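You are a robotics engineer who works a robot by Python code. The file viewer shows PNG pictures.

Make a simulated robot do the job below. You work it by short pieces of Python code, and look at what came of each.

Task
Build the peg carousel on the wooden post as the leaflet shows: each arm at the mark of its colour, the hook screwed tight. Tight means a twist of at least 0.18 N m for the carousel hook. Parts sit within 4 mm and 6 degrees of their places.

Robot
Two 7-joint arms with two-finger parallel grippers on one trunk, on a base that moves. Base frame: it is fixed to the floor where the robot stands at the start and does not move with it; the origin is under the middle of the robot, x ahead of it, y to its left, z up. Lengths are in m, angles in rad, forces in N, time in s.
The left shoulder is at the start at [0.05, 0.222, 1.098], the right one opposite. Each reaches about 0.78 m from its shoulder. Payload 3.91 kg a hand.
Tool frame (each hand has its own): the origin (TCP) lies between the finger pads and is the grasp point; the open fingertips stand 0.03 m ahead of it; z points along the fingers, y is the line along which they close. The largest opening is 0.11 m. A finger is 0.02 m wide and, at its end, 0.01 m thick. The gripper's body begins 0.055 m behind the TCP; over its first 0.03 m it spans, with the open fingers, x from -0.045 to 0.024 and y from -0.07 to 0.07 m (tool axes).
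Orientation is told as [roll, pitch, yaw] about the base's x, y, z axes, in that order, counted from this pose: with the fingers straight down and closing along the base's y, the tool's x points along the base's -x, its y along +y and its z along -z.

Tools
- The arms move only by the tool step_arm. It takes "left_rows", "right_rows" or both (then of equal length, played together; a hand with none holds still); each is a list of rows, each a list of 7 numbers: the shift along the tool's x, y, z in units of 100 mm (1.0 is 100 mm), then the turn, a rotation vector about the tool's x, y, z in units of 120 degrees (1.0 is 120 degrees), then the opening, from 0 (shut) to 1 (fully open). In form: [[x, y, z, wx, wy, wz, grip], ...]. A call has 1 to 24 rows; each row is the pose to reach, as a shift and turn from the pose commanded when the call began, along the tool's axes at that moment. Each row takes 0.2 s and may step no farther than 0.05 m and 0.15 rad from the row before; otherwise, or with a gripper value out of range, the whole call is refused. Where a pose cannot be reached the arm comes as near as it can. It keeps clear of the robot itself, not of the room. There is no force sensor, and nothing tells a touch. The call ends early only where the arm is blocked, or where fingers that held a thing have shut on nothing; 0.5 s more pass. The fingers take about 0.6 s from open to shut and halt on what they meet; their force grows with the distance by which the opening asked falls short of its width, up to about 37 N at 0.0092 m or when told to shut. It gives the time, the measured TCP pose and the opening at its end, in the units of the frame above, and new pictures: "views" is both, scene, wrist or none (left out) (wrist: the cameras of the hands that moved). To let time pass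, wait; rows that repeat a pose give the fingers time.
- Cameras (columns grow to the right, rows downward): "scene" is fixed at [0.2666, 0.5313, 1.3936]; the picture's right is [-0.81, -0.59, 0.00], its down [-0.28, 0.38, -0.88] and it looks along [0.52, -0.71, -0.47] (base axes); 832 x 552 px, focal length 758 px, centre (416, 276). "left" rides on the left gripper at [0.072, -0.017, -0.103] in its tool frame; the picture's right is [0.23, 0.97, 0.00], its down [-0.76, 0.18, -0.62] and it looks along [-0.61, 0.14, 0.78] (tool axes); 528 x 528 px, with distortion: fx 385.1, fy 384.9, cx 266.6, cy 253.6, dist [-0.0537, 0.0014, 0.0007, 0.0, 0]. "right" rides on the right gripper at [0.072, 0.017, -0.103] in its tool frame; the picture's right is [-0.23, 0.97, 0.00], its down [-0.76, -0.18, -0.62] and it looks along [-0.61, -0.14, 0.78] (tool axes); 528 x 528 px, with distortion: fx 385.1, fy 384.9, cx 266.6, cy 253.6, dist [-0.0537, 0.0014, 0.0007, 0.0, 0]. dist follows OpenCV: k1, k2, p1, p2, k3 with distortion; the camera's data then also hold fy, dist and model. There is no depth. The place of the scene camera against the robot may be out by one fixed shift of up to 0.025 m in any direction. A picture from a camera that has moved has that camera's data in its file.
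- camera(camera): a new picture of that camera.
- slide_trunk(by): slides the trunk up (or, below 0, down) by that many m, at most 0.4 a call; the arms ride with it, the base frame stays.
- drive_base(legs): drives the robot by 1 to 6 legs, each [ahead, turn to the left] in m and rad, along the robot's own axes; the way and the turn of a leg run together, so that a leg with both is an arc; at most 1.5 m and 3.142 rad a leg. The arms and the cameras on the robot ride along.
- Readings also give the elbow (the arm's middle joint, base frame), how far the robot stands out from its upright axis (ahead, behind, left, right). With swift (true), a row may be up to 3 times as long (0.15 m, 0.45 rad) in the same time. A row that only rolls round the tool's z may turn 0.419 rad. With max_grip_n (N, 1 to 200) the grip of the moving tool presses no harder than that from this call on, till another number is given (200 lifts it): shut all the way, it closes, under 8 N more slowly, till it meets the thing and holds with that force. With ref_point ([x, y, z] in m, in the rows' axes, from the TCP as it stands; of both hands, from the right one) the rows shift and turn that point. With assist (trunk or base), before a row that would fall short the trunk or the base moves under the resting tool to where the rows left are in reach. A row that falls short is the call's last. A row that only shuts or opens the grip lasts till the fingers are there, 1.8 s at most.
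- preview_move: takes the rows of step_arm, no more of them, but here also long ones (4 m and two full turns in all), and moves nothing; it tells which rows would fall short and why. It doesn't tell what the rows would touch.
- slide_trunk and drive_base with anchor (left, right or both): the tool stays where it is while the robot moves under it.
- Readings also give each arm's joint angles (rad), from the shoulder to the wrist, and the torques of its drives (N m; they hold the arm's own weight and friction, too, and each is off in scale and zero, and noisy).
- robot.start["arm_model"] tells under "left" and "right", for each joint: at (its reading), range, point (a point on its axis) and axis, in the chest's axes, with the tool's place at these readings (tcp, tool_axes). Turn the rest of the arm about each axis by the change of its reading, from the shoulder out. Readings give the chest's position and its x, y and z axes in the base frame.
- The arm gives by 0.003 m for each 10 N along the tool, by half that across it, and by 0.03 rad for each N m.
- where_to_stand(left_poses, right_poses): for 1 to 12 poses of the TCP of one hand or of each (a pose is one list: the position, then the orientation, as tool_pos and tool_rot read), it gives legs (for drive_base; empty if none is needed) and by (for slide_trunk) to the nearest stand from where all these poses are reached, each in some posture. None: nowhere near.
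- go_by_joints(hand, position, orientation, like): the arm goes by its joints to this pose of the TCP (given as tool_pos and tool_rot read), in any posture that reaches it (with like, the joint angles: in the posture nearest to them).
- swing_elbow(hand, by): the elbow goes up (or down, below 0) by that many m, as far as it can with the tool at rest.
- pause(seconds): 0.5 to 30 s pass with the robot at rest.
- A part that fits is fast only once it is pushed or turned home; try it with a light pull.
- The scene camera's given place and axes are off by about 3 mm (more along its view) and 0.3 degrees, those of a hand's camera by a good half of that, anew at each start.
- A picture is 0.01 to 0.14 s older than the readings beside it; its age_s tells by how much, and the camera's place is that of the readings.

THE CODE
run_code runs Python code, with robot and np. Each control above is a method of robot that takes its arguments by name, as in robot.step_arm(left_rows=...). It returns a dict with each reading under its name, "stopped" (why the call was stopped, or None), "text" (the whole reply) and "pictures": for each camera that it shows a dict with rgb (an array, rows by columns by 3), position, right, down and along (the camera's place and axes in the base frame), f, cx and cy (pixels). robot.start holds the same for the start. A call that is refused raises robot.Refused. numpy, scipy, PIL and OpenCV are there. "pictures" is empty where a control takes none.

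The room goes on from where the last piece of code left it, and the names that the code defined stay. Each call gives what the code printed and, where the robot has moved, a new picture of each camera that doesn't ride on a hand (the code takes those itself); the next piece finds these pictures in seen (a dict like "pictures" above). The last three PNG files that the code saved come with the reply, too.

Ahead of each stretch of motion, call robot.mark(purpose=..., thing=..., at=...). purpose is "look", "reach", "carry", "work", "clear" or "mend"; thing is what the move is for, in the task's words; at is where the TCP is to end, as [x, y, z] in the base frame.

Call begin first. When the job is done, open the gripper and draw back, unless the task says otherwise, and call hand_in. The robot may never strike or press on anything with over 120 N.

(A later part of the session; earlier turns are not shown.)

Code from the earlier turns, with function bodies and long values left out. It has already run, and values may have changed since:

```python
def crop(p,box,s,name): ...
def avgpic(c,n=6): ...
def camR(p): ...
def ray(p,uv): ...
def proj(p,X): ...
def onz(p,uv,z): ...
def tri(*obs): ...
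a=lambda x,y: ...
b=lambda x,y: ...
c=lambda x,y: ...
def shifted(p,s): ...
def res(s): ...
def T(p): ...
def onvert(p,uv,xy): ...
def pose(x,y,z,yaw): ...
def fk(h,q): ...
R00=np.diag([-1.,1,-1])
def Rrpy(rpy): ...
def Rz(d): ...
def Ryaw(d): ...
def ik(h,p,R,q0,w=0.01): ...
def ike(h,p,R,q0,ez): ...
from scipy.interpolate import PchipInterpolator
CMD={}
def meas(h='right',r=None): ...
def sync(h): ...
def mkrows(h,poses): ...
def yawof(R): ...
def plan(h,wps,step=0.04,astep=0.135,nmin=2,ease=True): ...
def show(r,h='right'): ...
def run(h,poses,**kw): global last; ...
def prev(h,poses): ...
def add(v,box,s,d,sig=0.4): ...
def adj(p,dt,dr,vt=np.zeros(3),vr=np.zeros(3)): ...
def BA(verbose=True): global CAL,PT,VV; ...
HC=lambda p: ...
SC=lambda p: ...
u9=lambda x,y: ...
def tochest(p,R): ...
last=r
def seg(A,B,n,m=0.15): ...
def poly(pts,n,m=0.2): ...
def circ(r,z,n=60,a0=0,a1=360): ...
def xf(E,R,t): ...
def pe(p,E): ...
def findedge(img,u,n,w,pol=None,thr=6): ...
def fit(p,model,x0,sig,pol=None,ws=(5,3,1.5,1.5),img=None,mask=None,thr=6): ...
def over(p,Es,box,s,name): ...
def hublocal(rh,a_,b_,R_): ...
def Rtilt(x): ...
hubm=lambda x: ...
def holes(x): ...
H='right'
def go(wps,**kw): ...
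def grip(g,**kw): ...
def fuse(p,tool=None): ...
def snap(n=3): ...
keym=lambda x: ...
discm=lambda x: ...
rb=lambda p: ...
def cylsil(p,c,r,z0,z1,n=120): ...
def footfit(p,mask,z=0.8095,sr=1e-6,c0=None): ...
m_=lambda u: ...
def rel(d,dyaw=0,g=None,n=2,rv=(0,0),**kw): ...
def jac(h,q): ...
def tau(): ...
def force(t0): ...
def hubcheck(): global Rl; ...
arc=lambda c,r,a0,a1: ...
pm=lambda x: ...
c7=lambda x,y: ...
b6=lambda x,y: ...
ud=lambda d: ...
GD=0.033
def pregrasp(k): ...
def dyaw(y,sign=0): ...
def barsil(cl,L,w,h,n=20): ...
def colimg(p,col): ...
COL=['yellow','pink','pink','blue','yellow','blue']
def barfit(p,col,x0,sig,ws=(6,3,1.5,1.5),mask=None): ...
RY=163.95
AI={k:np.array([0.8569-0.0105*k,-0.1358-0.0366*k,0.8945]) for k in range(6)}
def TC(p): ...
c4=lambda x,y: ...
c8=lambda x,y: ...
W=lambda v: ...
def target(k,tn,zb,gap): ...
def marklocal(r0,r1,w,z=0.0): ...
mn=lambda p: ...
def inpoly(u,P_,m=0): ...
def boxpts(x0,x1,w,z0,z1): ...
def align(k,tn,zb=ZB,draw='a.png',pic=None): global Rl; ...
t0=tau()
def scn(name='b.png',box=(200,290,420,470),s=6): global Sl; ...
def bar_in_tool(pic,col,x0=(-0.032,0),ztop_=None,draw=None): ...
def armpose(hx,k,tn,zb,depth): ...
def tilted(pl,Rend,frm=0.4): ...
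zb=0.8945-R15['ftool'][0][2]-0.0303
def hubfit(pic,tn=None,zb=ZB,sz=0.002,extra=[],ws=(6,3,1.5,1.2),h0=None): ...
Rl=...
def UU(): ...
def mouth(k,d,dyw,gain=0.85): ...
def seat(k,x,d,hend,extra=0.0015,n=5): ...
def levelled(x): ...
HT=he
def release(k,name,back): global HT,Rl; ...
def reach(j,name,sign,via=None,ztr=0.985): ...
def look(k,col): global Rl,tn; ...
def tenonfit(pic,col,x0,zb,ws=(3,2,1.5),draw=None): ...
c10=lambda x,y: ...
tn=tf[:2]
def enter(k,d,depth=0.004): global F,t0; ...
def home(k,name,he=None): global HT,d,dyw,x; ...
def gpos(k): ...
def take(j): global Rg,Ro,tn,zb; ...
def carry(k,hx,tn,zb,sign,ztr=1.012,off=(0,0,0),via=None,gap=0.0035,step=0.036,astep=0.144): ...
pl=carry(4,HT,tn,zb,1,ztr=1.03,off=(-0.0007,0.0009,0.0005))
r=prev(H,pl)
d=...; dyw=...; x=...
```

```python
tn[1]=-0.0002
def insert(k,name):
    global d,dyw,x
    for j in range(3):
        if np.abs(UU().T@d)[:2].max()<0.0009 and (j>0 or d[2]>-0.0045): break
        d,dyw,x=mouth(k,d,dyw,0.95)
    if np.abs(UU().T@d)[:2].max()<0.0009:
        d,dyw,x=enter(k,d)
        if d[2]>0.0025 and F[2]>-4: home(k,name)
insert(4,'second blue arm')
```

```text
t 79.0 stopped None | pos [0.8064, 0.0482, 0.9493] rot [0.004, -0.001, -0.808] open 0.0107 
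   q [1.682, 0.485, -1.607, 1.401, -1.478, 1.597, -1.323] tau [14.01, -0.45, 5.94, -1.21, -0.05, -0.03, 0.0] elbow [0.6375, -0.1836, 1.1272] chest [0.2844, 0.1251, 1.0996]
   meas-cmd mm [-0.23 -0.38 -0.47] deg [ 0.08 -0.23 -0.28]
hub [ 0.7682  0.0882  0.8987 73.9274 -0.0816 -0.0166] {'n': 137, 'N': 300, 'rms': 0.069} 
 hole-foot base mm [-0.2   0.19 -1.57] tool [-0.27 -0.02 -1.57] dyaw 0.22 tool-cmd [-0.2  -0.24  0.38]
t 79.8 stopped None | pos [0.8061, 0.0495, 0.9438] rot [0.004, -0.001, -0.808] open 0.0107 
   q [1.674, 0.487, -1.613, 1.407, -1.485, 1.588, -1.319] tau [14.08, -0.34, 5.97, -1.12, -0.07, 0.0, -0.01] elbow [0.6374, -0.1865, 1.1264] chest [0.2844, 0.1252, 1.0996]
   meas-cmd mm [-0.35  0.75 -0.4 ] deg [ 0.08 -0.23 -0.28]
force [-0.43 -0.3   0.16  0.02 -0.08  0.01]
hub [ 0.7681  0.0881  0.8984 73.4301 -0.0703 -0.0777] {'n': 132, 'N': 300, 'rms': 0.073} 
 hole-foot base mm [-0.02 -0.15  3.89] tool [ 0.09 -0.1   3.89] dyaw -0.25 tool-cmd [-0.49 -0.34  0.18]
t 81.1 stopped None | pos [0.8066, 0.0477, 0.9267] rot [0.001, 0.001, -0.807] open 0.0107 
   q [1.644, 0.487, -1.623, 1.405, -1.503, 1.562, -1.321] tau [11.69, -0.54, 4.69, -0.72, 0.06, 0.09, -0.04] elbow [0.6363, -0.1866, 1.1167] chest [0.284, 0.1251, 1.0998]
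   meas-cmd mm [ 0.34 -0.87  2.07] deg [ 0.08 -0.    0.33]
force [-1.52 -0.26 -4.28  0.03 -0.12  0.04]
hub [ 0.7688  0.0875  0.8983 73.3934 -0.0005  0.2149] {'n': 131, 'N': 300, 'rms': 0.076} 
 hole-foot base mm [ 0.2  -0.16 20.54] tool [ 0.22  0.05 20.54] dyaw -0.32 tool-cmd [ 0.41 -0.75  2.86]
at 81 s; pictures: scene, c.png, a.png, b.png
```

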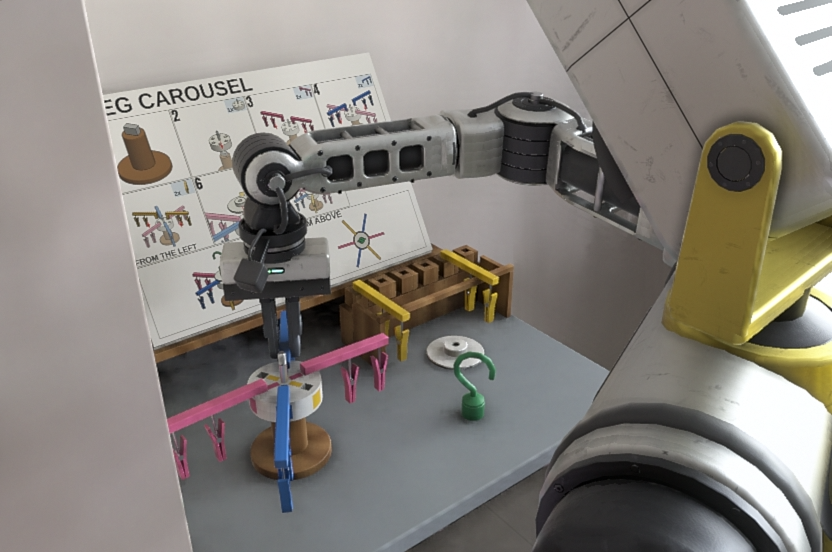

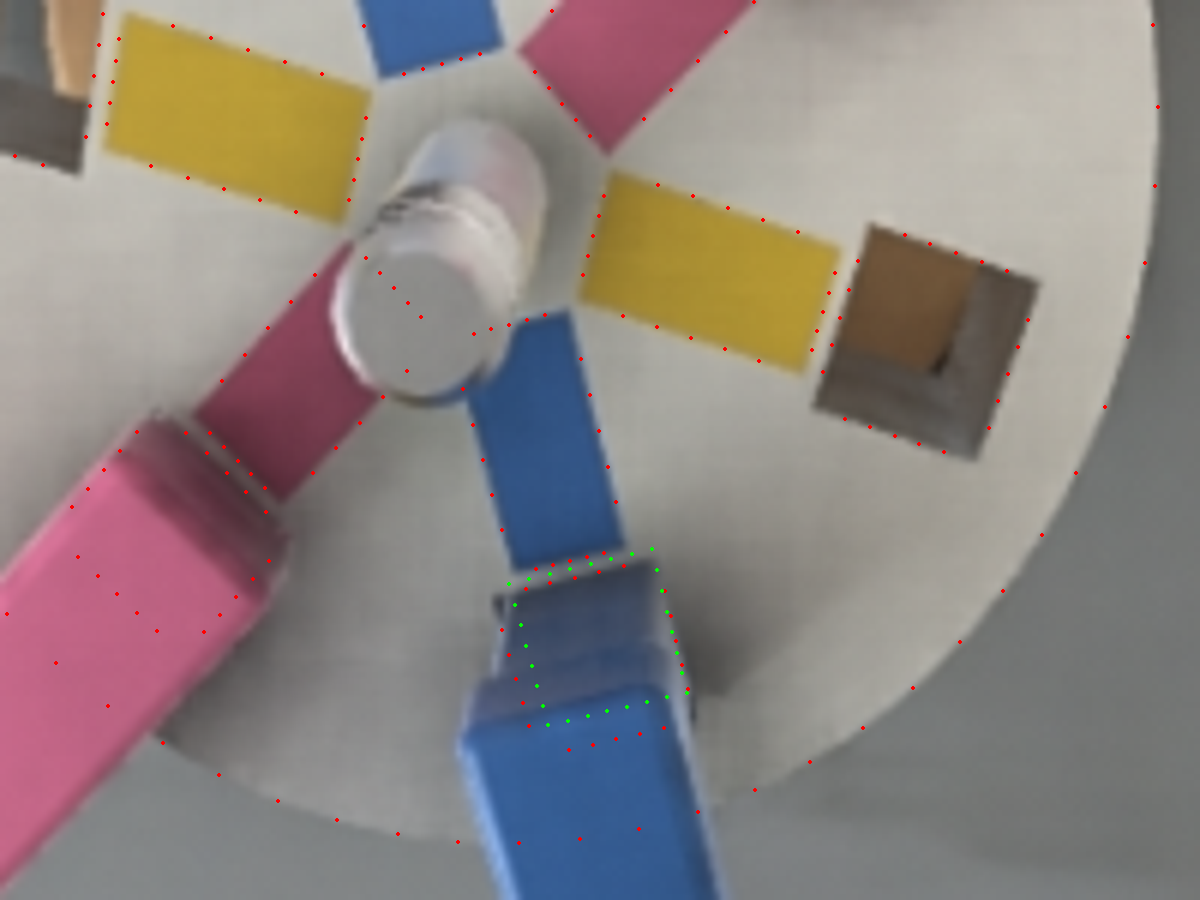

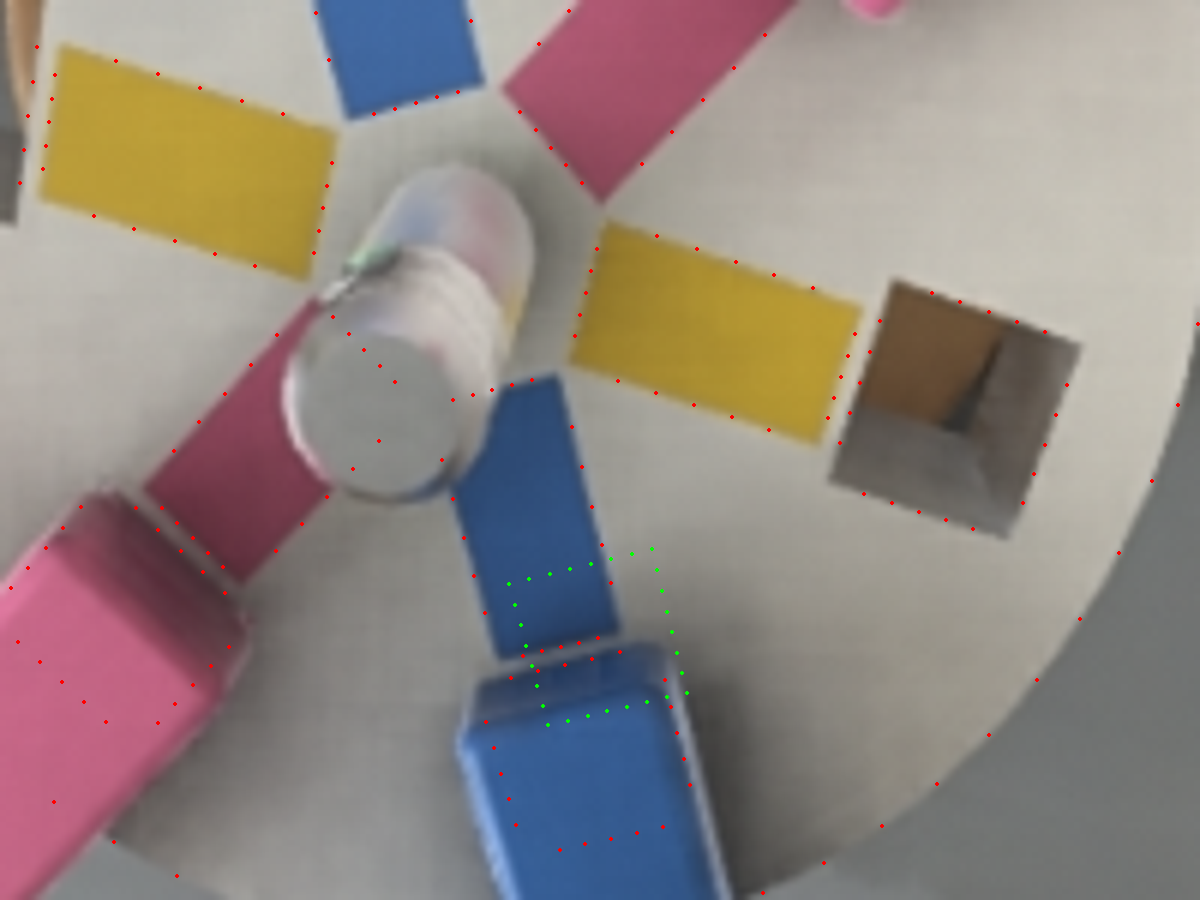

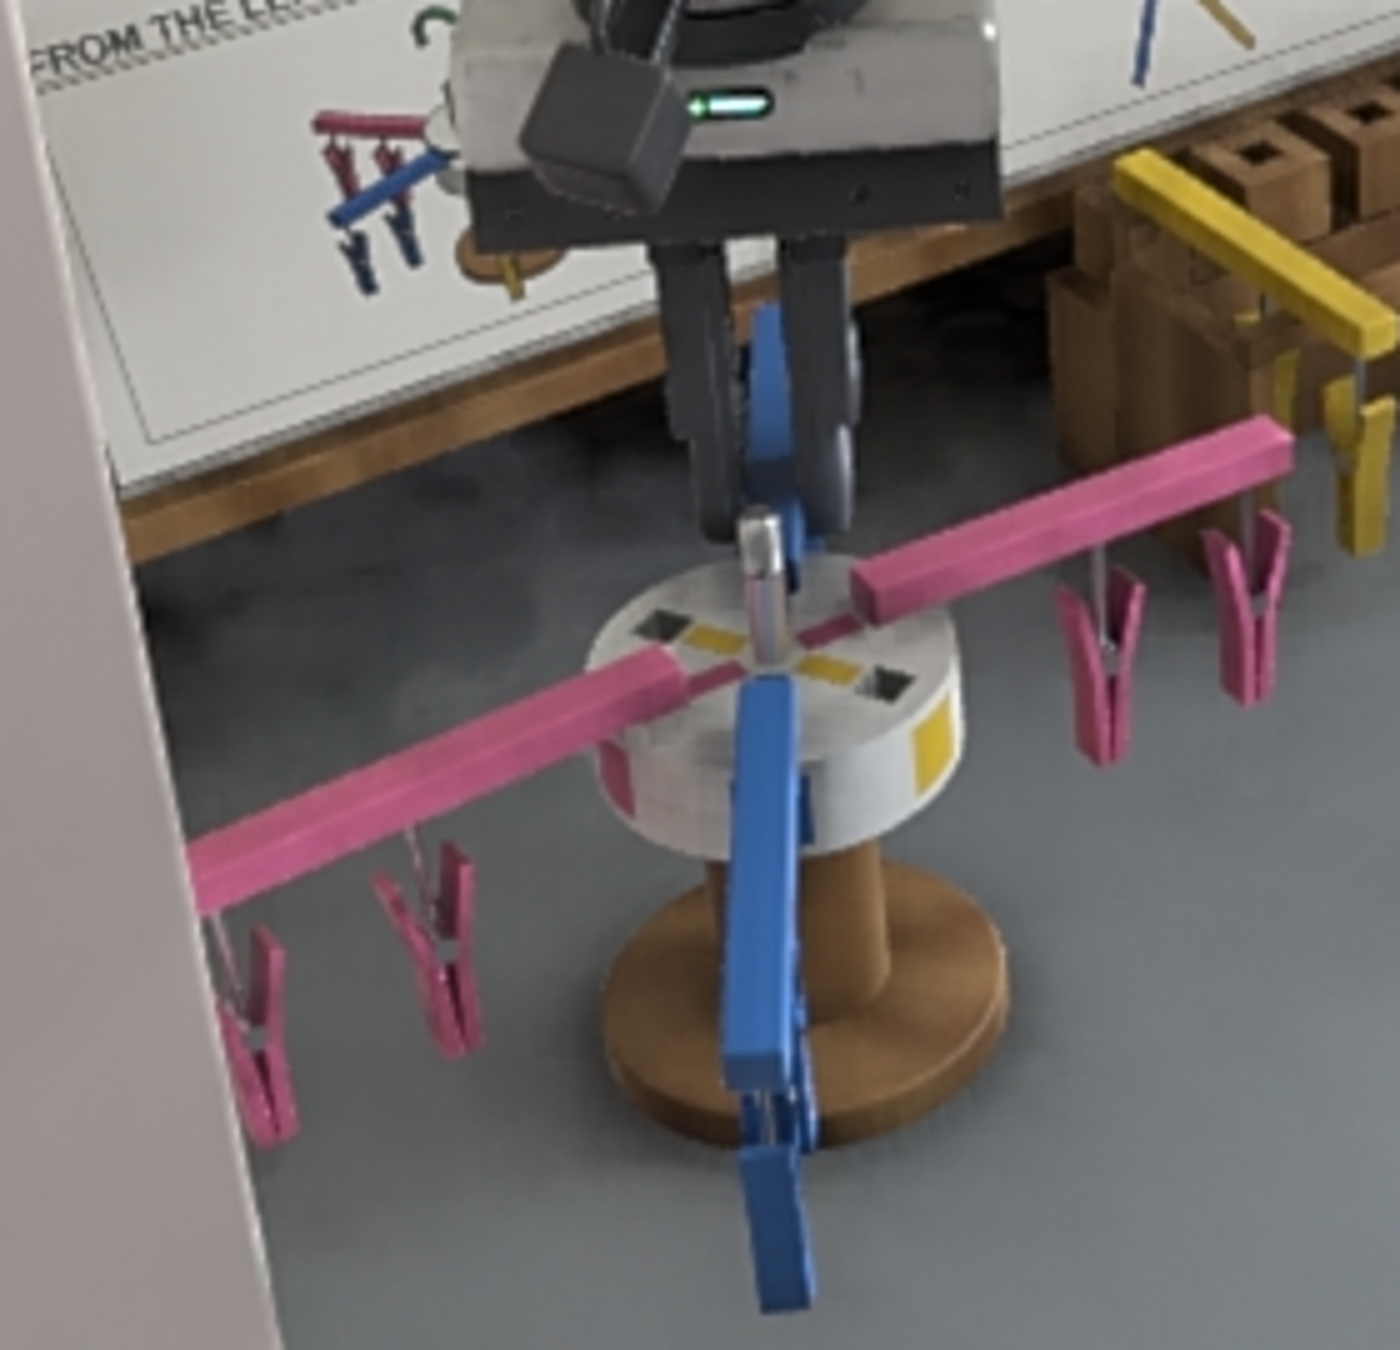

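```python
release(4,'second blue arm',0.002)
def reach(j,name,sign,via=None,ztr=0.985,off=(-0.0003,0.0009,0)):
    g=gpos(j)+off;p0=CMD[H][0];dy=dyaw(RY,sign)
    robot.mark(purpose='reach',thing=name,at=list(map(float,g)))
    mid=(p0*0.65+g*0.35)[:2] if via is None else via
    pl=plan(H,[(np.r_[p0[:2],0.96],0,0.24),(np.r_[mid,ztr],dy*0.35,0.26),(np.r_[g[:2],0.945],dy,0.26),(g,dy,0.26)],step=0.03,astep=0.143)
    return tilted(pl,Ryaw(RY),0.1)
pl=reach(0,'first yellow arm',-1,ztr=0.978,via=(0.803,-0.012))
r=prev(H,pl)
lf=lambda X:(0.883+(X[2]-0.887)*0.571-T(X)[0])
print('camera to leaflet',min(lf(p+R@[0.102,0.02,-0.114]) for p,R,g_ in pl),'body',min(lf(p+R@[sx,sy,-0.055]) for p,R,g_ in pl for sx in(-.024,.024) for sy in(-.07,.07)))
if 'every row is in reach' in r:
    run(H,pl)
    if take(0):
        pl=carry(2,HT,tn,zb,1,ztr=1.03,off=(-0.0015,0.0005,0.0003),via=(0.765,-0.03),step=0.03)
        r=prev(H,pl);print(np.array([np.r_[p[0],yawof(p[1])] for p in pl]))
        if 'every row is in reach' in r:
            robot.mark(purpose='carry',thing='first yellow arm',at=list(map(float,armpose(HT,2,tn,zb,0.0204)[0])))
            run(H,pl);d,dyw,x=look(2,'yellow')
```

```text
t 81.5 stopped None | pos [0.8058, 0.0487, 0.9266] rot [-0.002, 0.005, -0.818] open 0.0269 
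   q [1.642, 0.487, -1.623, 1.405, -1.501, 1.56, -1.312] tau [14.52, -0.49, 5.86, -0.68, -0.09, 0.06, 0.07] elbow [0.6372, -0.1875, 1.1167] chest [0.2845, 0.1252, 1.0995]
   meas-cmd mm [-0.46  0.13 -0.03] deg [ 0.13  0.28 -0.3 ]
hub after [ 0.7678  0.0882  0.8988 73.3155 -0.133   0.1109] {'n': 135, 'N': 300, 'rms': 0.071}
22 every row is in reach
camera to leaflet 0.03227683282444482 body 0.07492549157784822
t 86.3 stopped None | pos [0.8256, -0.1259, 0.9132] rot [0.0, -0.002, 2.864] open 0.0269 
   q [1.707, 0.85, -1.768, 1.401, -1.463, 1.497, 0.913] tau [12.92, -0.15, 6.02, -0.82, -0.12, -0.04, -0.03] elbow [0.5842, -0.282, 1.121] chest [0.285, 0.1256, 1.0984]
   meas-cmd mm [ 0.71 -0.12 -0.3 ] deg [0.03 0.11 0.15]
bar before grip [-0.0307  0.0003 -0.6382  0.006 ] {'n': 31, 'N': 32, 'rms': 0.147}
t 86.8 stopped None | pos [0.8256, -0.1258, 0.9132] rot [0.0, -0.002, 2.864] open 0.0105 
   q [1.707, 0.852, -1.766, 1.401, -1.463, 1.497, 0.913] tau [12.63, -0.82, 5.83, -1.16, -0.1, 0.09, -0.01] elbow [0.5842, -0.282, 1.121] chest [0.2849, 0.1257, 1.0984]
   meas-cmd mm [ 0.71 -0.02 -0.3 ] deg [0.03 0.11 0.15]
tn [-0.0316  0.0001] -0.04923514558775988
15 every row is in reach
[[   0.8249   -0.1258    0.9185  163.95  ]
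 [   0.8249   -0.1258    0.9295  163.95  ]
 [   0.8249   -0.1258    0.9586  163.95  ]
 [   0.8249   -0.1258    0.9877  163.95  ]
 [   0.818    -0.1153    1.0107  165.591 ]
 [   0.803    -0.0922    1.0201  169.1829]
 [   0.7877   -0.0682    1.0259  172.894 ]
 [   0.7727   -0.0435    1.0294  176.6349]
 [   0.7587   -0.0181    1.0295 -179.6548]
 [   0.7458    0.0078    1.0265 -176.0346]
 [   0.7334    0.0336    1.0213 -172.4874]
 [   0.7216    0.0589    1.013  -169.0526]
 [   0.7136    0.0764    0.9942 -166.6846]
 [   0.7136    0.0764    0.9651 -166.6846]
 [   0.7136    0.0764    0.952  -166.6846]]
t 90.2 stopped None | pos [0.7139, 0.0759, 0.9515] rot [0.004, -0.002, -2.912] open 0.0105 
   q [1.777, 0.532, -1.679, 1.792, -1.4, 1.532, 1.114] tau [12.48, -0.11, 6.05, -1.08, -0.07, 0.03, 0.01] elbow [0.6266, -0.2004, 1.1505] chest [0.2849, 0.1256, 1.0984]
   meas-cmd mm [ 0.28 -0.53 -0.47] deg [-0.12 -0.05 -0.16]
foot [-31.3329   0.4414   4.7504] {'n': 11, 'N': 24, 'rms': 0.107}
hub [ 0.7689  0.0867  0.8985 73.3692 -0.0885  0.0191] {'n': 96, 'N': 300, 'rms': 0.087} 
 hole-foot base mm [ 2.41 -0.17 -4.43] tool [-2.32  0.7  -4.43] dyaw 0.23 tool-cmd [ 0.26 -1.32  0.23]
at 90 s; pictures: scene, c.png, a.png, b.png
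```

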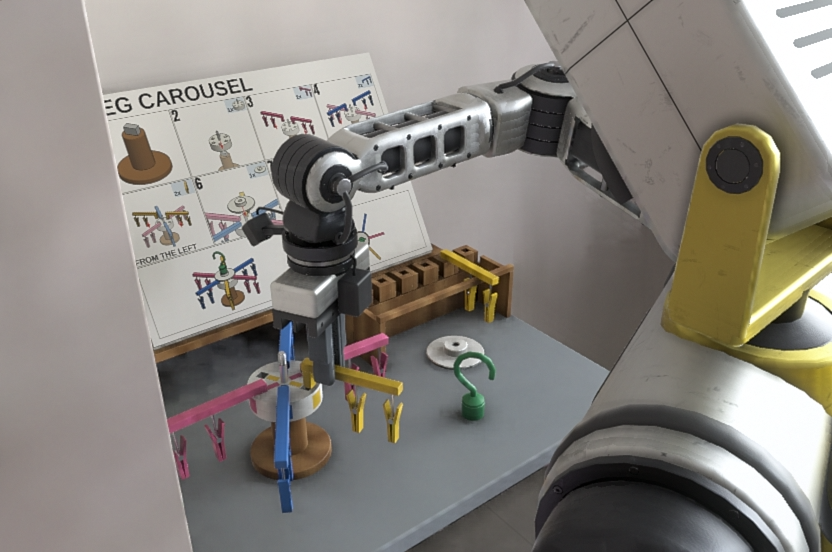

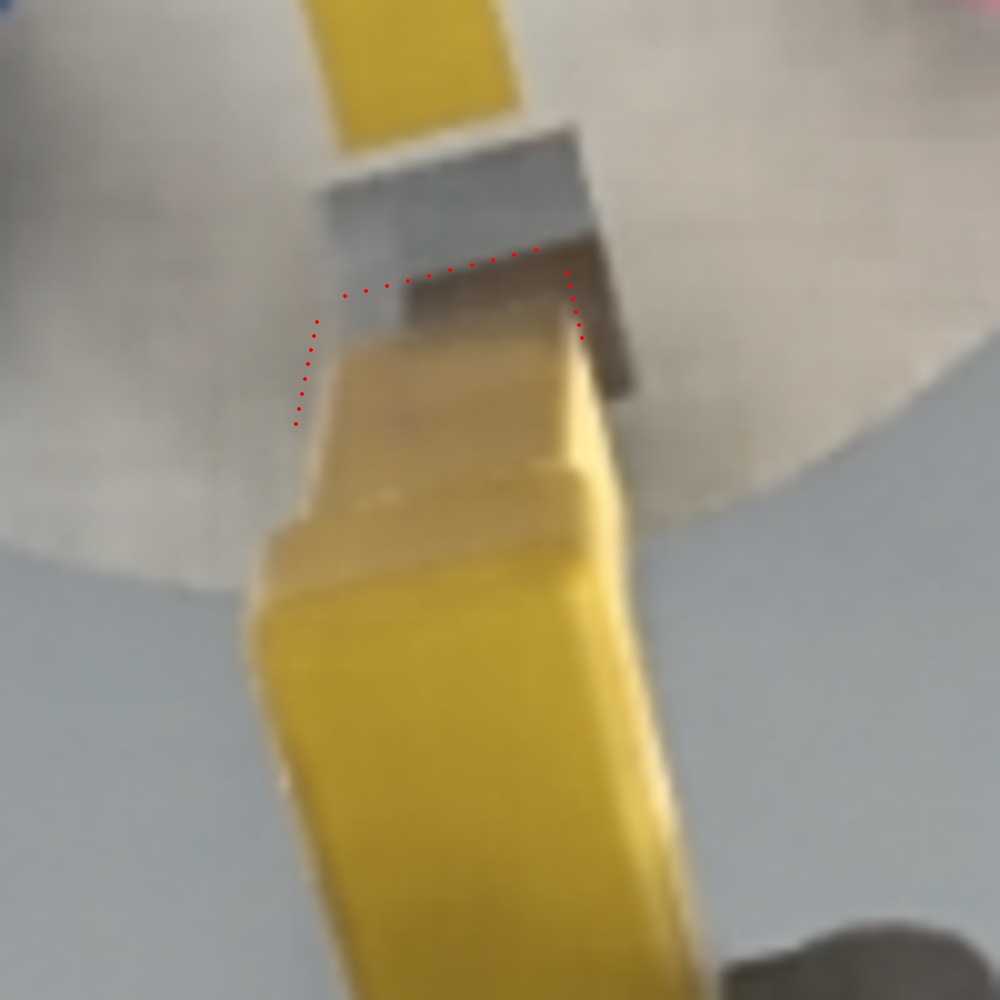

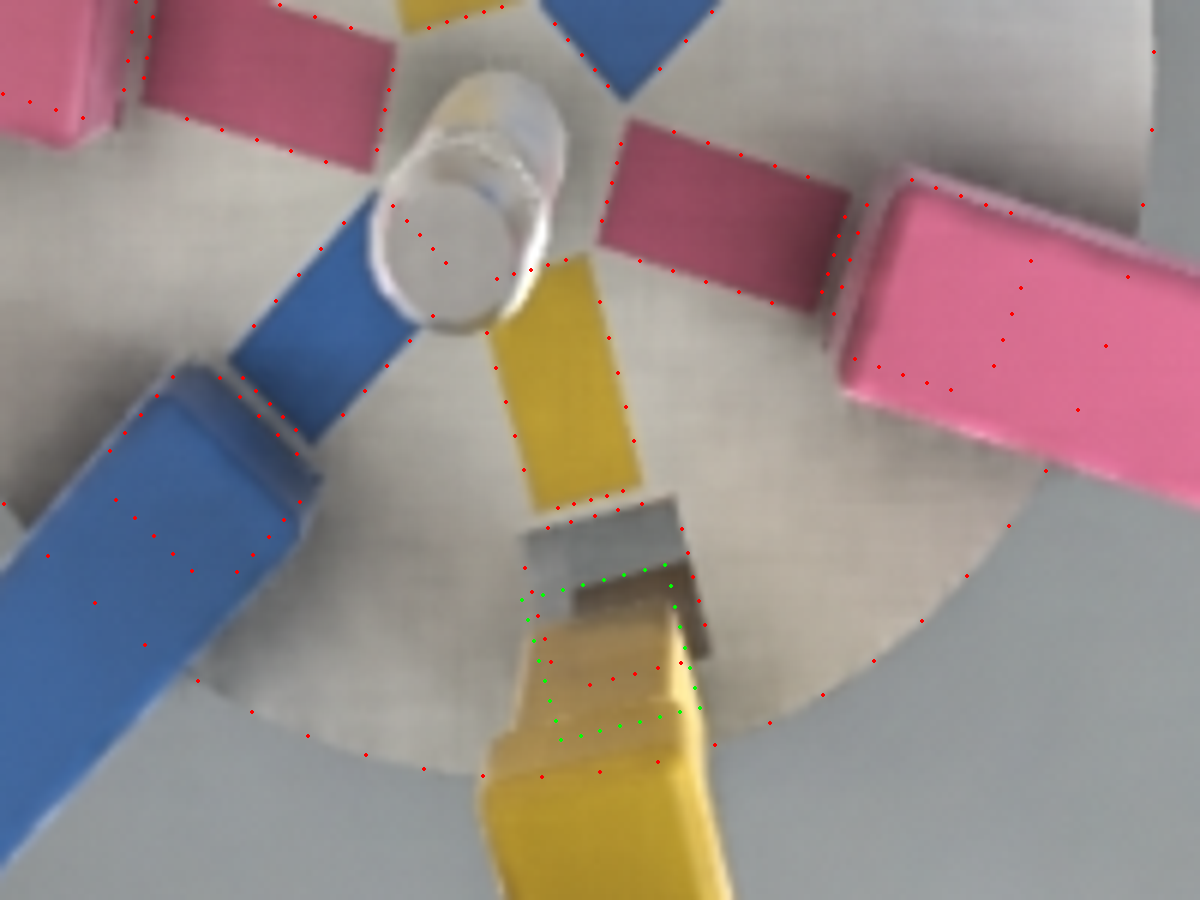

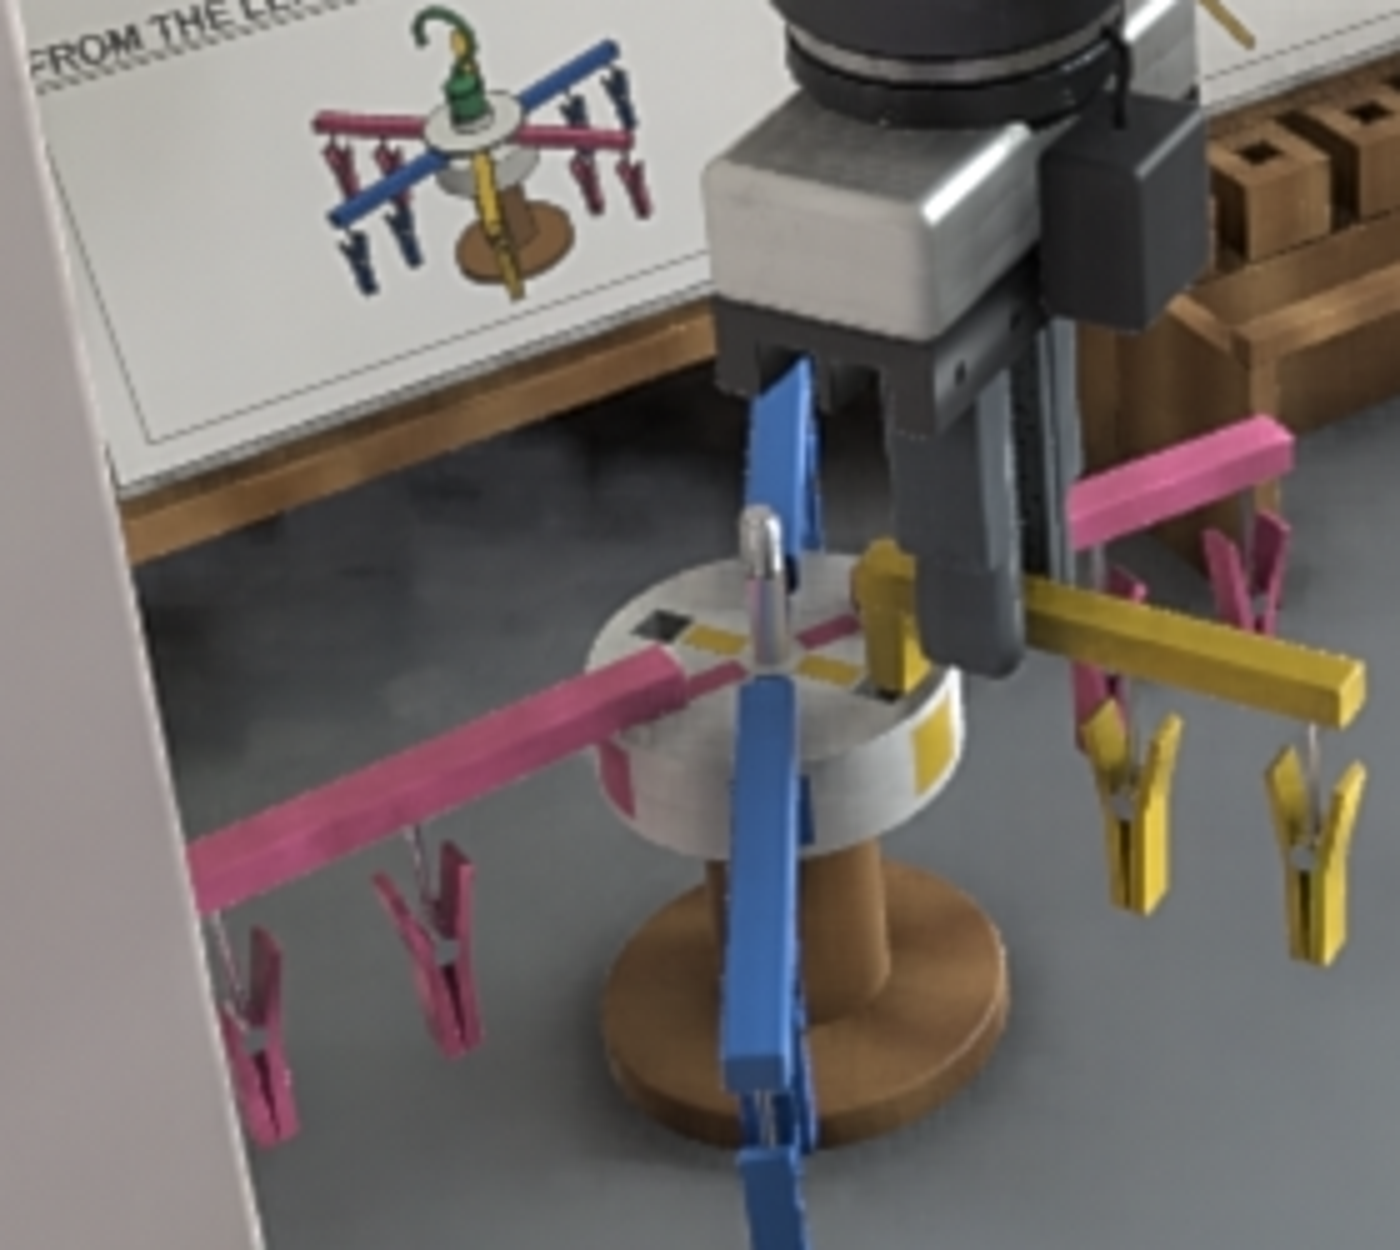

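```python
cc=[onz(TC(Rl),c10(*u),zb) for u in [(336,346),(572,292)]];print(cc)
tn=np.mean(cc,0)[:2]
tf,i=tenonfit(Rl,'yellow',tn,zb,ws=(1.5,1.5),draw='d.png');print(tf*1000,i);tn=(tn+tf[:2])/2-[0.0001,0]
d,dyw,x=align(2,tn,zb,pic=Rl)
insert(2,'first yellow arm')
```

```text
[array([-0.0296, -0.0042, -0.0492]), array([-0.0295,  0.0052, -0.0492])]
[-29.3549   0.5871   4.662 ] {'n': 21, 'N': 24, 'rms': 0.118}
hub [ 0.7689  0.0868  0.8985 73.3822 -0.1227  0.0079] {'n': 96, 'N': 300, 'rms': 0.086} 
 hole-foot base mm [ 4.24  0.37 -4.43] tool [-4.22  0.59 -4.43] dyaw 0.24 tool-cmd [ 0.26 -1.32  0.23]
t 91.1 stopped None | pos [0.7164, 0.0767, 0.9483] rot [0.004, 0.0, -2.91] open 0.0105 
   q [1.768, 0.525, -1.682, 1.772, -1.407, 1.529, 1.1] tau [12.27, 0.6, 5.97, -1.17, -0.13, -0.06, 0.06] elbow [0.627, -0.1963, 1.1478] chest [0.2849, 0.1257, 1.0984]
   meas-cmd mm [-1.24 -0.08 -0.44] deg [-0.09 -0.16 -0.05]
hub [ 0.7673  0.0876  0.8981 73.3693  0.0127 -0.0948] {'n': 94, 'N': 300, 'rms': 0.079} 
 hole-foot base mm [-0.85 -0.19 -1.24] tool [ 0.87 -0.02 -1.24] dyaw 0.2 tool-cmd [-0.45 -0.16 -0.18]
t 91.8 stopped None | pos [0.7171, 0.0767, 0.9431] rot [0.006, 0.0, -2.912] open 0.0105 
   q [1.759, 0.524, -1.688, 1.775, -1.417, 1.522, 1.105] tau [12.06, 0.54, 6.03, -0.9, -0.1, -0.14, -0.05] elbow [0.6309, -0.1976, 1.1487] chest [0.2849, 0.1256, 1.0984]
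   meas-cmd mm [ 0.23  0.1  -0.4 ] deg [-0.2  -0.19 -0.16]
force [-0.49 -0.07 -0.29  0.1  -0.07  0.11]
hub [ 0.7682  0.0878  0.8981 72.6665 -0.0298 -0.0728] {'n': 89, 'N': 300, 'rms': 0.086} 
 hole-foot base mm [-0.23  0.11  3.71] tool [ 0.2  -0.14  3.71] dyaw -0.47 tool-cmd [0.58 0.26 0.07]
t 93.0 stopped None | pos [0.7174, 0.0773, 0.9274] rot [0.004, 0.004, -2.921] open 0.0105 
   q [1.74, 0.524, -1.723, 1.784, -1.445, 1.478, 1.117] tau [9.96, 0.03, 4.37, -0.95, -0.14, -0.37, 0.02] elbow [0.6337, -0.1949, 1.1415] chest [0.2849, 0.1244, 1.0986]
   meas-cmd mm [0.66 0.55 3.64] deg [-0.17 -0.27 -0.03]
force [ 0.54  1.47 -6.43  0.01  0.02  0.04]
hub [ 0.7681  0.0879  0.8992 72.5869 -0.0552 -0.3978] {'n': 88, 'N': 300, 'rms': 0.087} 
 hole-foot base mm [-0.45  0.19 20.56] tool [ 0.33 -0.21 20.56] dyaw -0.04 tool-cmd [0.58 0.22 3.88]
at 93 s; pictures: scene, c.png, a.png, b.png
```

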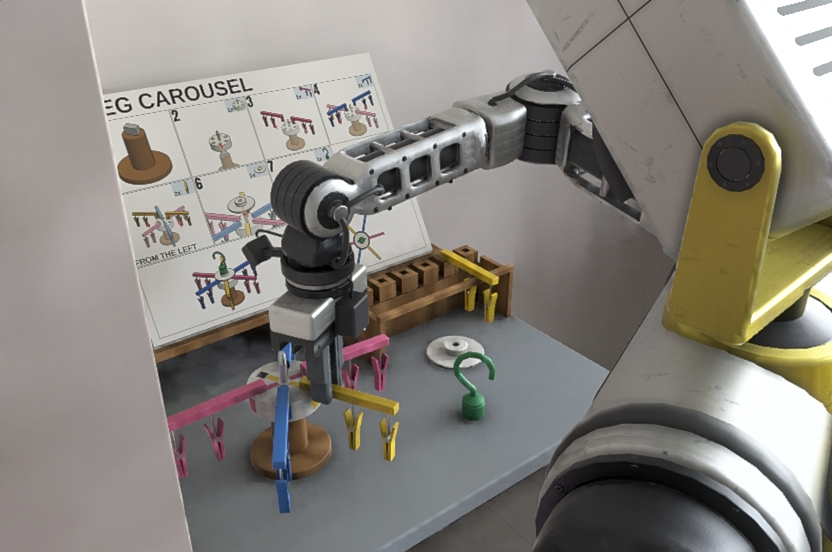

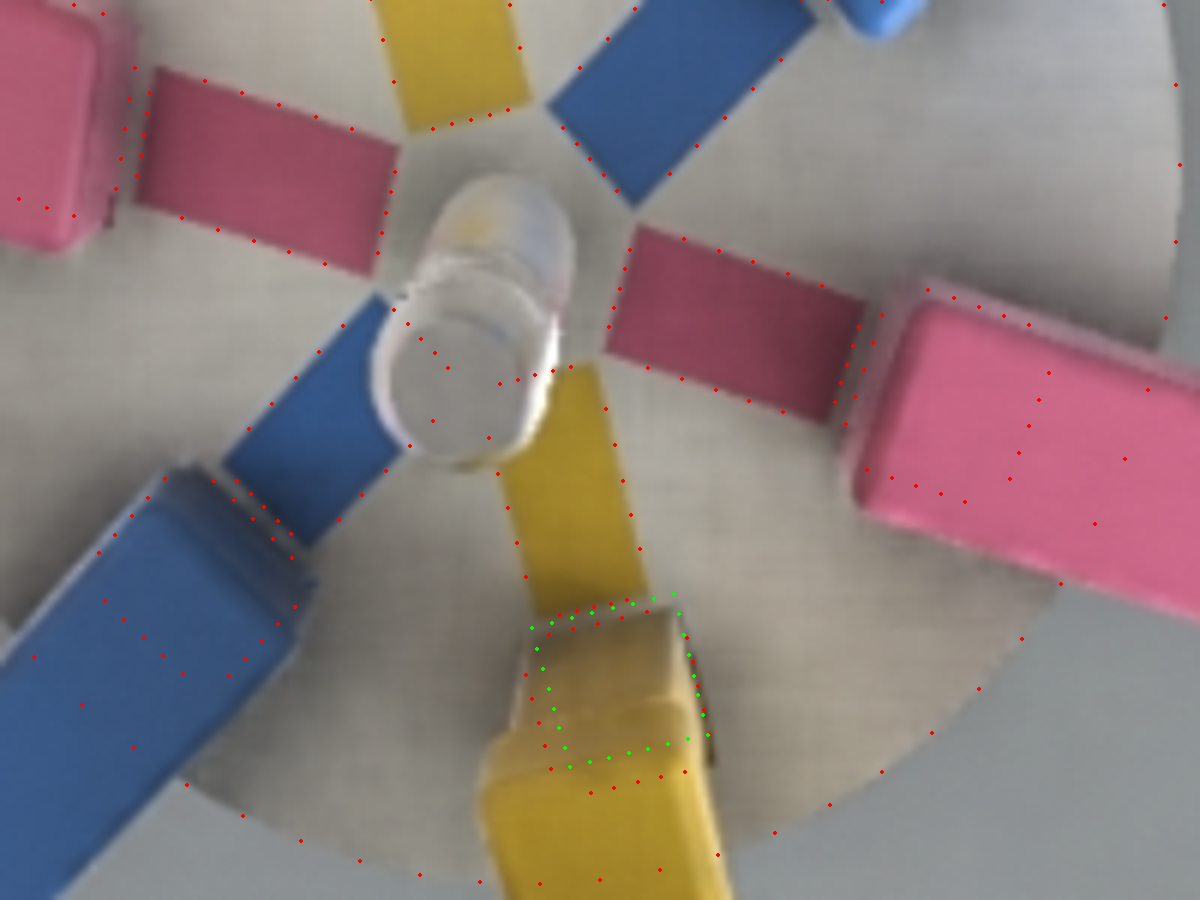

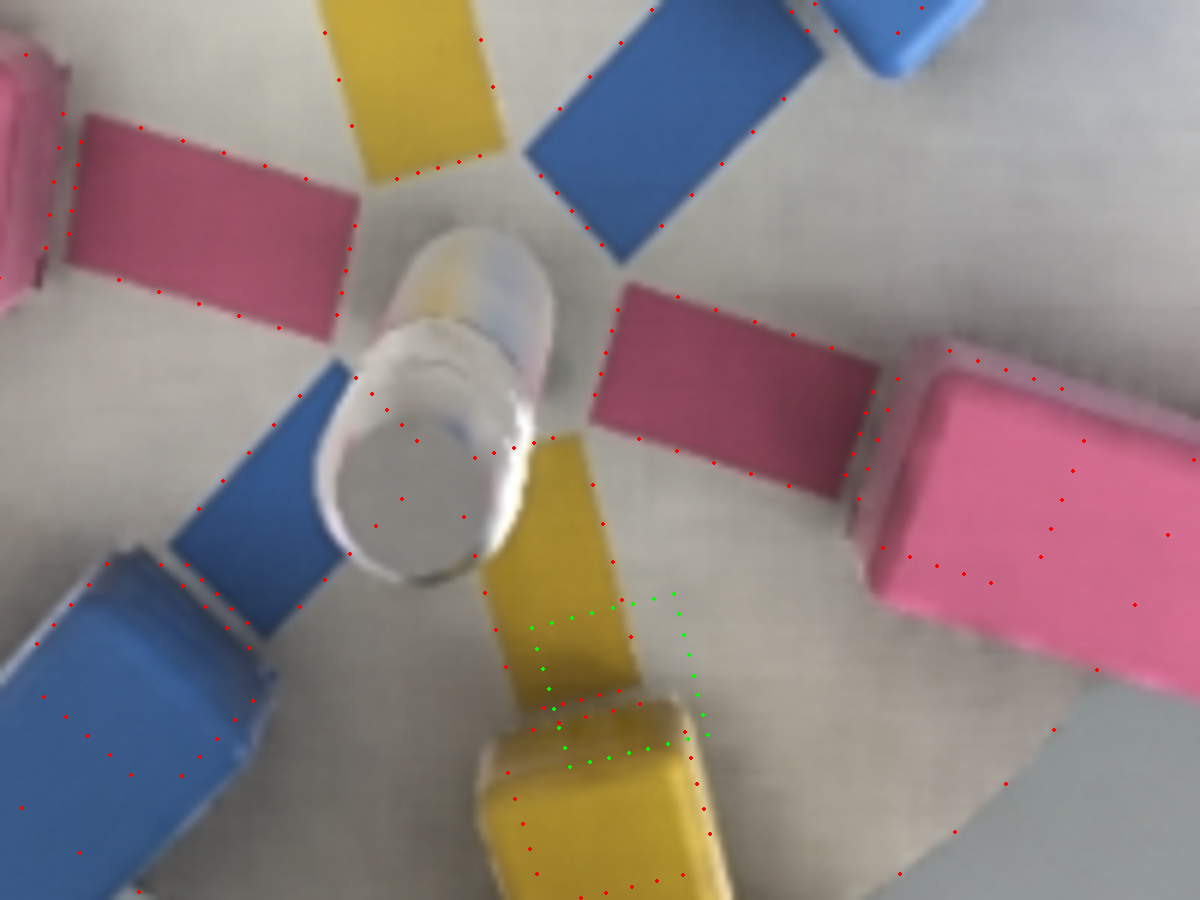

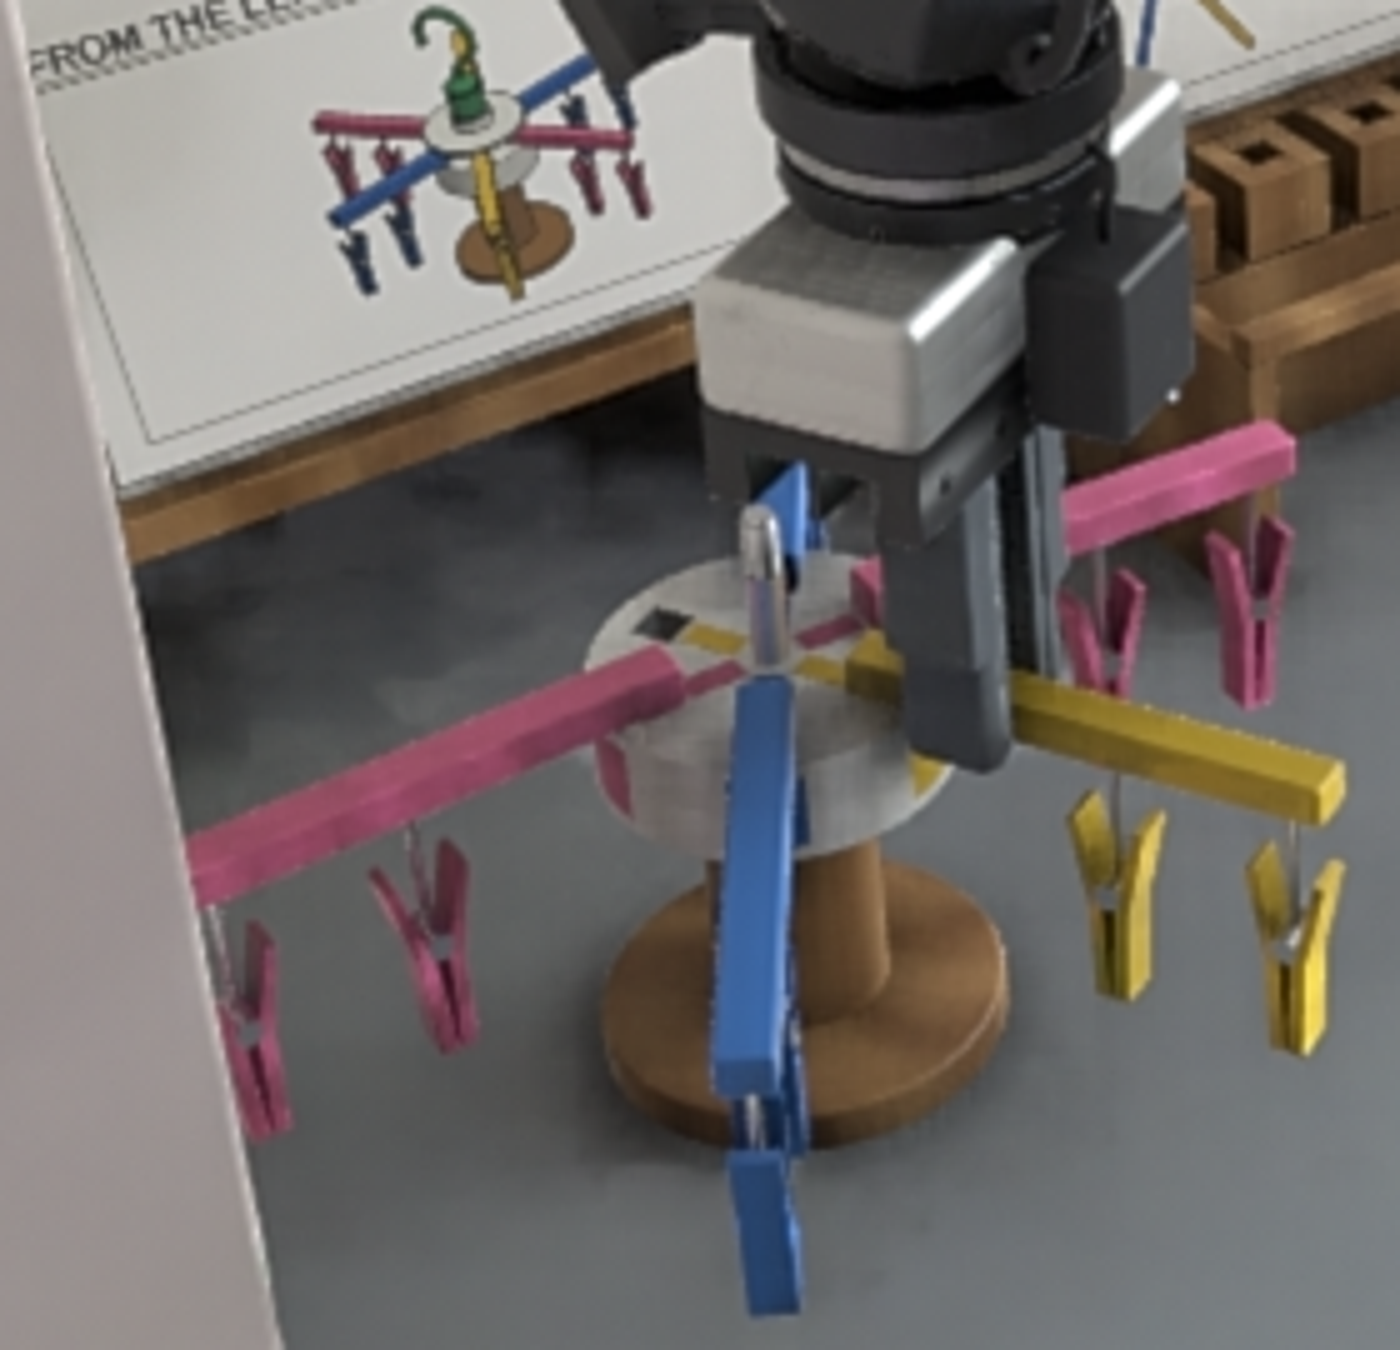

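```python
release(2,'first yellow arm',0.003)
pl=reach(4,'second yellow arm',-1,ztr=0.978,off=(-0.0002,0.0014,0))
r=prev(H,pl)
if 'every row is in reach' in r:
    run(H,pl)
    if take(4):
        bt,i=bar_in_tool(Rg,'yellow');tn=np.array([bt[0]+0.0011,bt[1]])
        robot.mark(purpose='carry',thing='second yellow arm',at=list(map(float,armpose(HT,5,tn,zb,0.0204)[0])))
        g=CMD[H][0];run(H,[(g+[0,0,z],CMD[H][1],0) for z in (0.005,0.022,0.06,0.092)])
        Rl=snap();tf,i=tenonfit(Rl,'yellow',tn,zb,draw='c.png');print(tn,tf*1000,i);crop(Rl,(0,0,528,360),2.4,'a.png');R20=Rl
        tg,Rt=armpose(HT,5,tf,zb,-0.04);p0=CMD[H][0];dy=dyaw(yawof(Rt),1);print(tg,dy)
        ts=np.arange(1,25)/24;sm=lambda t:t*t*(3-2*t)*0.6+0.4*t
        pl=[(np.r_[(p0+(tg-p0)*sm(t))[:2],float(PchipInterpolator([0,0.25,0.65,0.88,1],[p0[2],1.025,1.032,1.025,tg[2]])(t))],Rz(min(dy,205.5)*t)@CMD[H][1],0) for t in ts]
        prev(H,pl)
        for p,R,g_ in pl[10:]:
            o=p+R@R00@[0.075,0,-0.091];i_=p+R@R00@[0.035,0,-0.091];pol_=lambda X:(round(np.hypot(*(X-HT[:3])[:2]),3),round(np.degrees(np.arctan2(*(X-HT[:3])[1::-1]))),round(X[2],3))
            print(p,round(yawof(R)),pol_(o),pol_(i_),round(lf(p+R@R00@[0.088,0,-0.091]),3))
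```

```text
t 93.7 stopped None | pos [0.7175, 0.0772, 0.9271] rot [-0.003, 0.0, -2.921] open 0.0269 
   q [1.738, 0.529, -1.719, 1.785, -1.443, 1.473, 1.114] tau [12.79, -0.4, 6.33, -1.46, 0.02, 0.09, -0.02] elbow [0.6298, -0.1961, 1.14] chest [0.2853, 0.1245, 1.0984]
   meas-cmd mm [0.76 0.45 0.34] deg [ 0.17  0.04 -0.03]
hub after [ 0.7679  0.0868  0.8986 72.4759 -0.0303  0.2146] {'n': 85, 'N': 300, 'rms': 0.096}
16 every row is in reach
t 97.2 stopped None | pos [0.7848, -0.2725, 0.9129] rot [0.002, 0.001, 2.864] open 0.0269 
   q [1.737, 1.199, -1.78, 1.447, -1.506, 1.525, 0.613] tau [10.03, -0.89, 6.15, -0.55, -0.08, -0.03, 0.04] elbow [0.5056, -0.3485, 1.1163] chest [0.2845, 0.1256, 1.0984]
   meas-cmd mm [ 1.81 -0.82 -0.1 ] deg [-0.13 -0.02  0.15]
bar before grip [-0.0316  0.0001 -0.3103  0.006 ] {'n': 32, 'N': 32, 'rms': 0.203}
t 97.8 stopped None | pos [0.7846, -0.2717, 0.9127] rot [0.002, 0.001, 2.864] open 0.0107 
   q [1.737, 1.201, -1.78, 1.45, -1.506, 1.525, 0.614] tau [9.6, -1.82, 6.1, -1.21, -0.09, 0.0, -0.02] elbow [0.5056, -0.3485, 1.1163] chest [0.2845, 0.1256, 1.0983]
   meas-cmd mm [ 1.61 -0.02 -0.3 ] deg [-0.13 -0.02  0.15]
tn [-0.0316  0.0001] -0.04894049125052458
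t 99.2 stopped None | pos [0.7833, -0.2738, 1.0058] rot [0.002, 0.001, 2.862] open 0.0107 
   q [1.887, 1.168, -1.681, 1.393, -1.482, 1.77, 0.602] tau [9.71, -3.29, 5.79, -0.87, -0.06, -0.07, -0.01] elbow [0.5088, -0.3428, 1.1382] chest [0.2845, 0.1255, 1.0983]
   meas-cmd mm [ 0.31 -2.12  0.8 ] deg [-0.13 -0.02  0.03]
[-0.0312 -0.0008] [-30.9504  -0.7254   4.7501] {'n': 16, 'N': 24, 'rms': 0.125}
[0.8204 0.0991 0.9873] 208.52595591728627
24 right hand would fall short: row 22, 23, 24 (row 22: joint 3, 7 at its end (1 is at the shoulder); short by 0.002 m and 0.89 rad; another posture of the arm reaches the last pose; with assist the robot looks for a place from which the rows are in reach)
[ 0.7997 -0.1063  1.0302] -102 (np.float64(0.267), -86, np.float64(0.939)) (np.float64(0.229), -84, np.float64(0.939)) 0.108
[ 0.8017 -0.0863  1.0308] -93 (np.float64(0.25), -83, np.float64(0.94)) (np.float64(0.21), -81, np.float64(0.94)) 0.099
[ 0.8037 -0.0662  1.0314] -85 (np.float64(0.232), -79, np.float64(0.94)) (np.float64(0.192), -78, np.float64(0.94)) 0.09
[ 0.8057 -0.0464  1.0318] -76 (np.float64(0.213), -75, np.float64(0.941)) (np.float64(0.173), -75, np.float64(0.941)) 0.081
[ 0.8077 -0.0269  1.032 ] -68 (np.float64(0.195), -70, np.float64(0.941)) (np.float64(0.155), -70, np.float64(0.941)) 0.073
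[ 0.8096 -0.008   1.032 ] -59 (np.float64(0.178), -63, np.float64(0.941)) (np.float64(0.138), -64, np.float64(0.941)) 0.066
[0.8114 0.0101 1.0315] -50 (np.float64(0.163), -56, np.float64(0.941)) (np.float64(0.123), -58, np.float64(0.941)) 0.061
[0.8132 0.0273 1.0307] -42 (np.float64(0.149), -47, np.float64(0.94)) (np.float64(0.109), -49, np.float64(0.94)) 0.056
[0.8148 0.0433 1.0293] -33 (np.float64(0.138), -38, np.float64(0.938)) (np.float64(0.099), -40, np.float64(0.938)) 0.053
[0.8162 0.0579 1.0275] -25 (np.float64(0.131), -27, np.float64(0.937)) (np.float64(0.091), -29, np.float64(0.937)) 0.051
[0.8176 0.071  1.0253] -16 (np.float64(0.127), -17, np.float64(0.934)) (np.float64(0.087), -17, np.float64(0.934)) 0.051
[0.8187 0.0824 1.0187] -8 (np.float64(0.126), -7, np.float64(0.928)) (np.float64(0.086), -6, np.float64(0.928)) 0.049
[0.8197 0.0918 1.0045] 1 (np.float64(0.127), 3, np.float64(0.914)) (np.float64(0.087), 4, np.float64(0.914)) 0.046
[0.8204 0.0991 0.9873] 9 (np.float64(0.129), 11, np.float64(0.896)) (np.float64(0.089), 12, np.float64(0.896)) 0.041
at 99 s; pictures: scene, c.png, a.png
```

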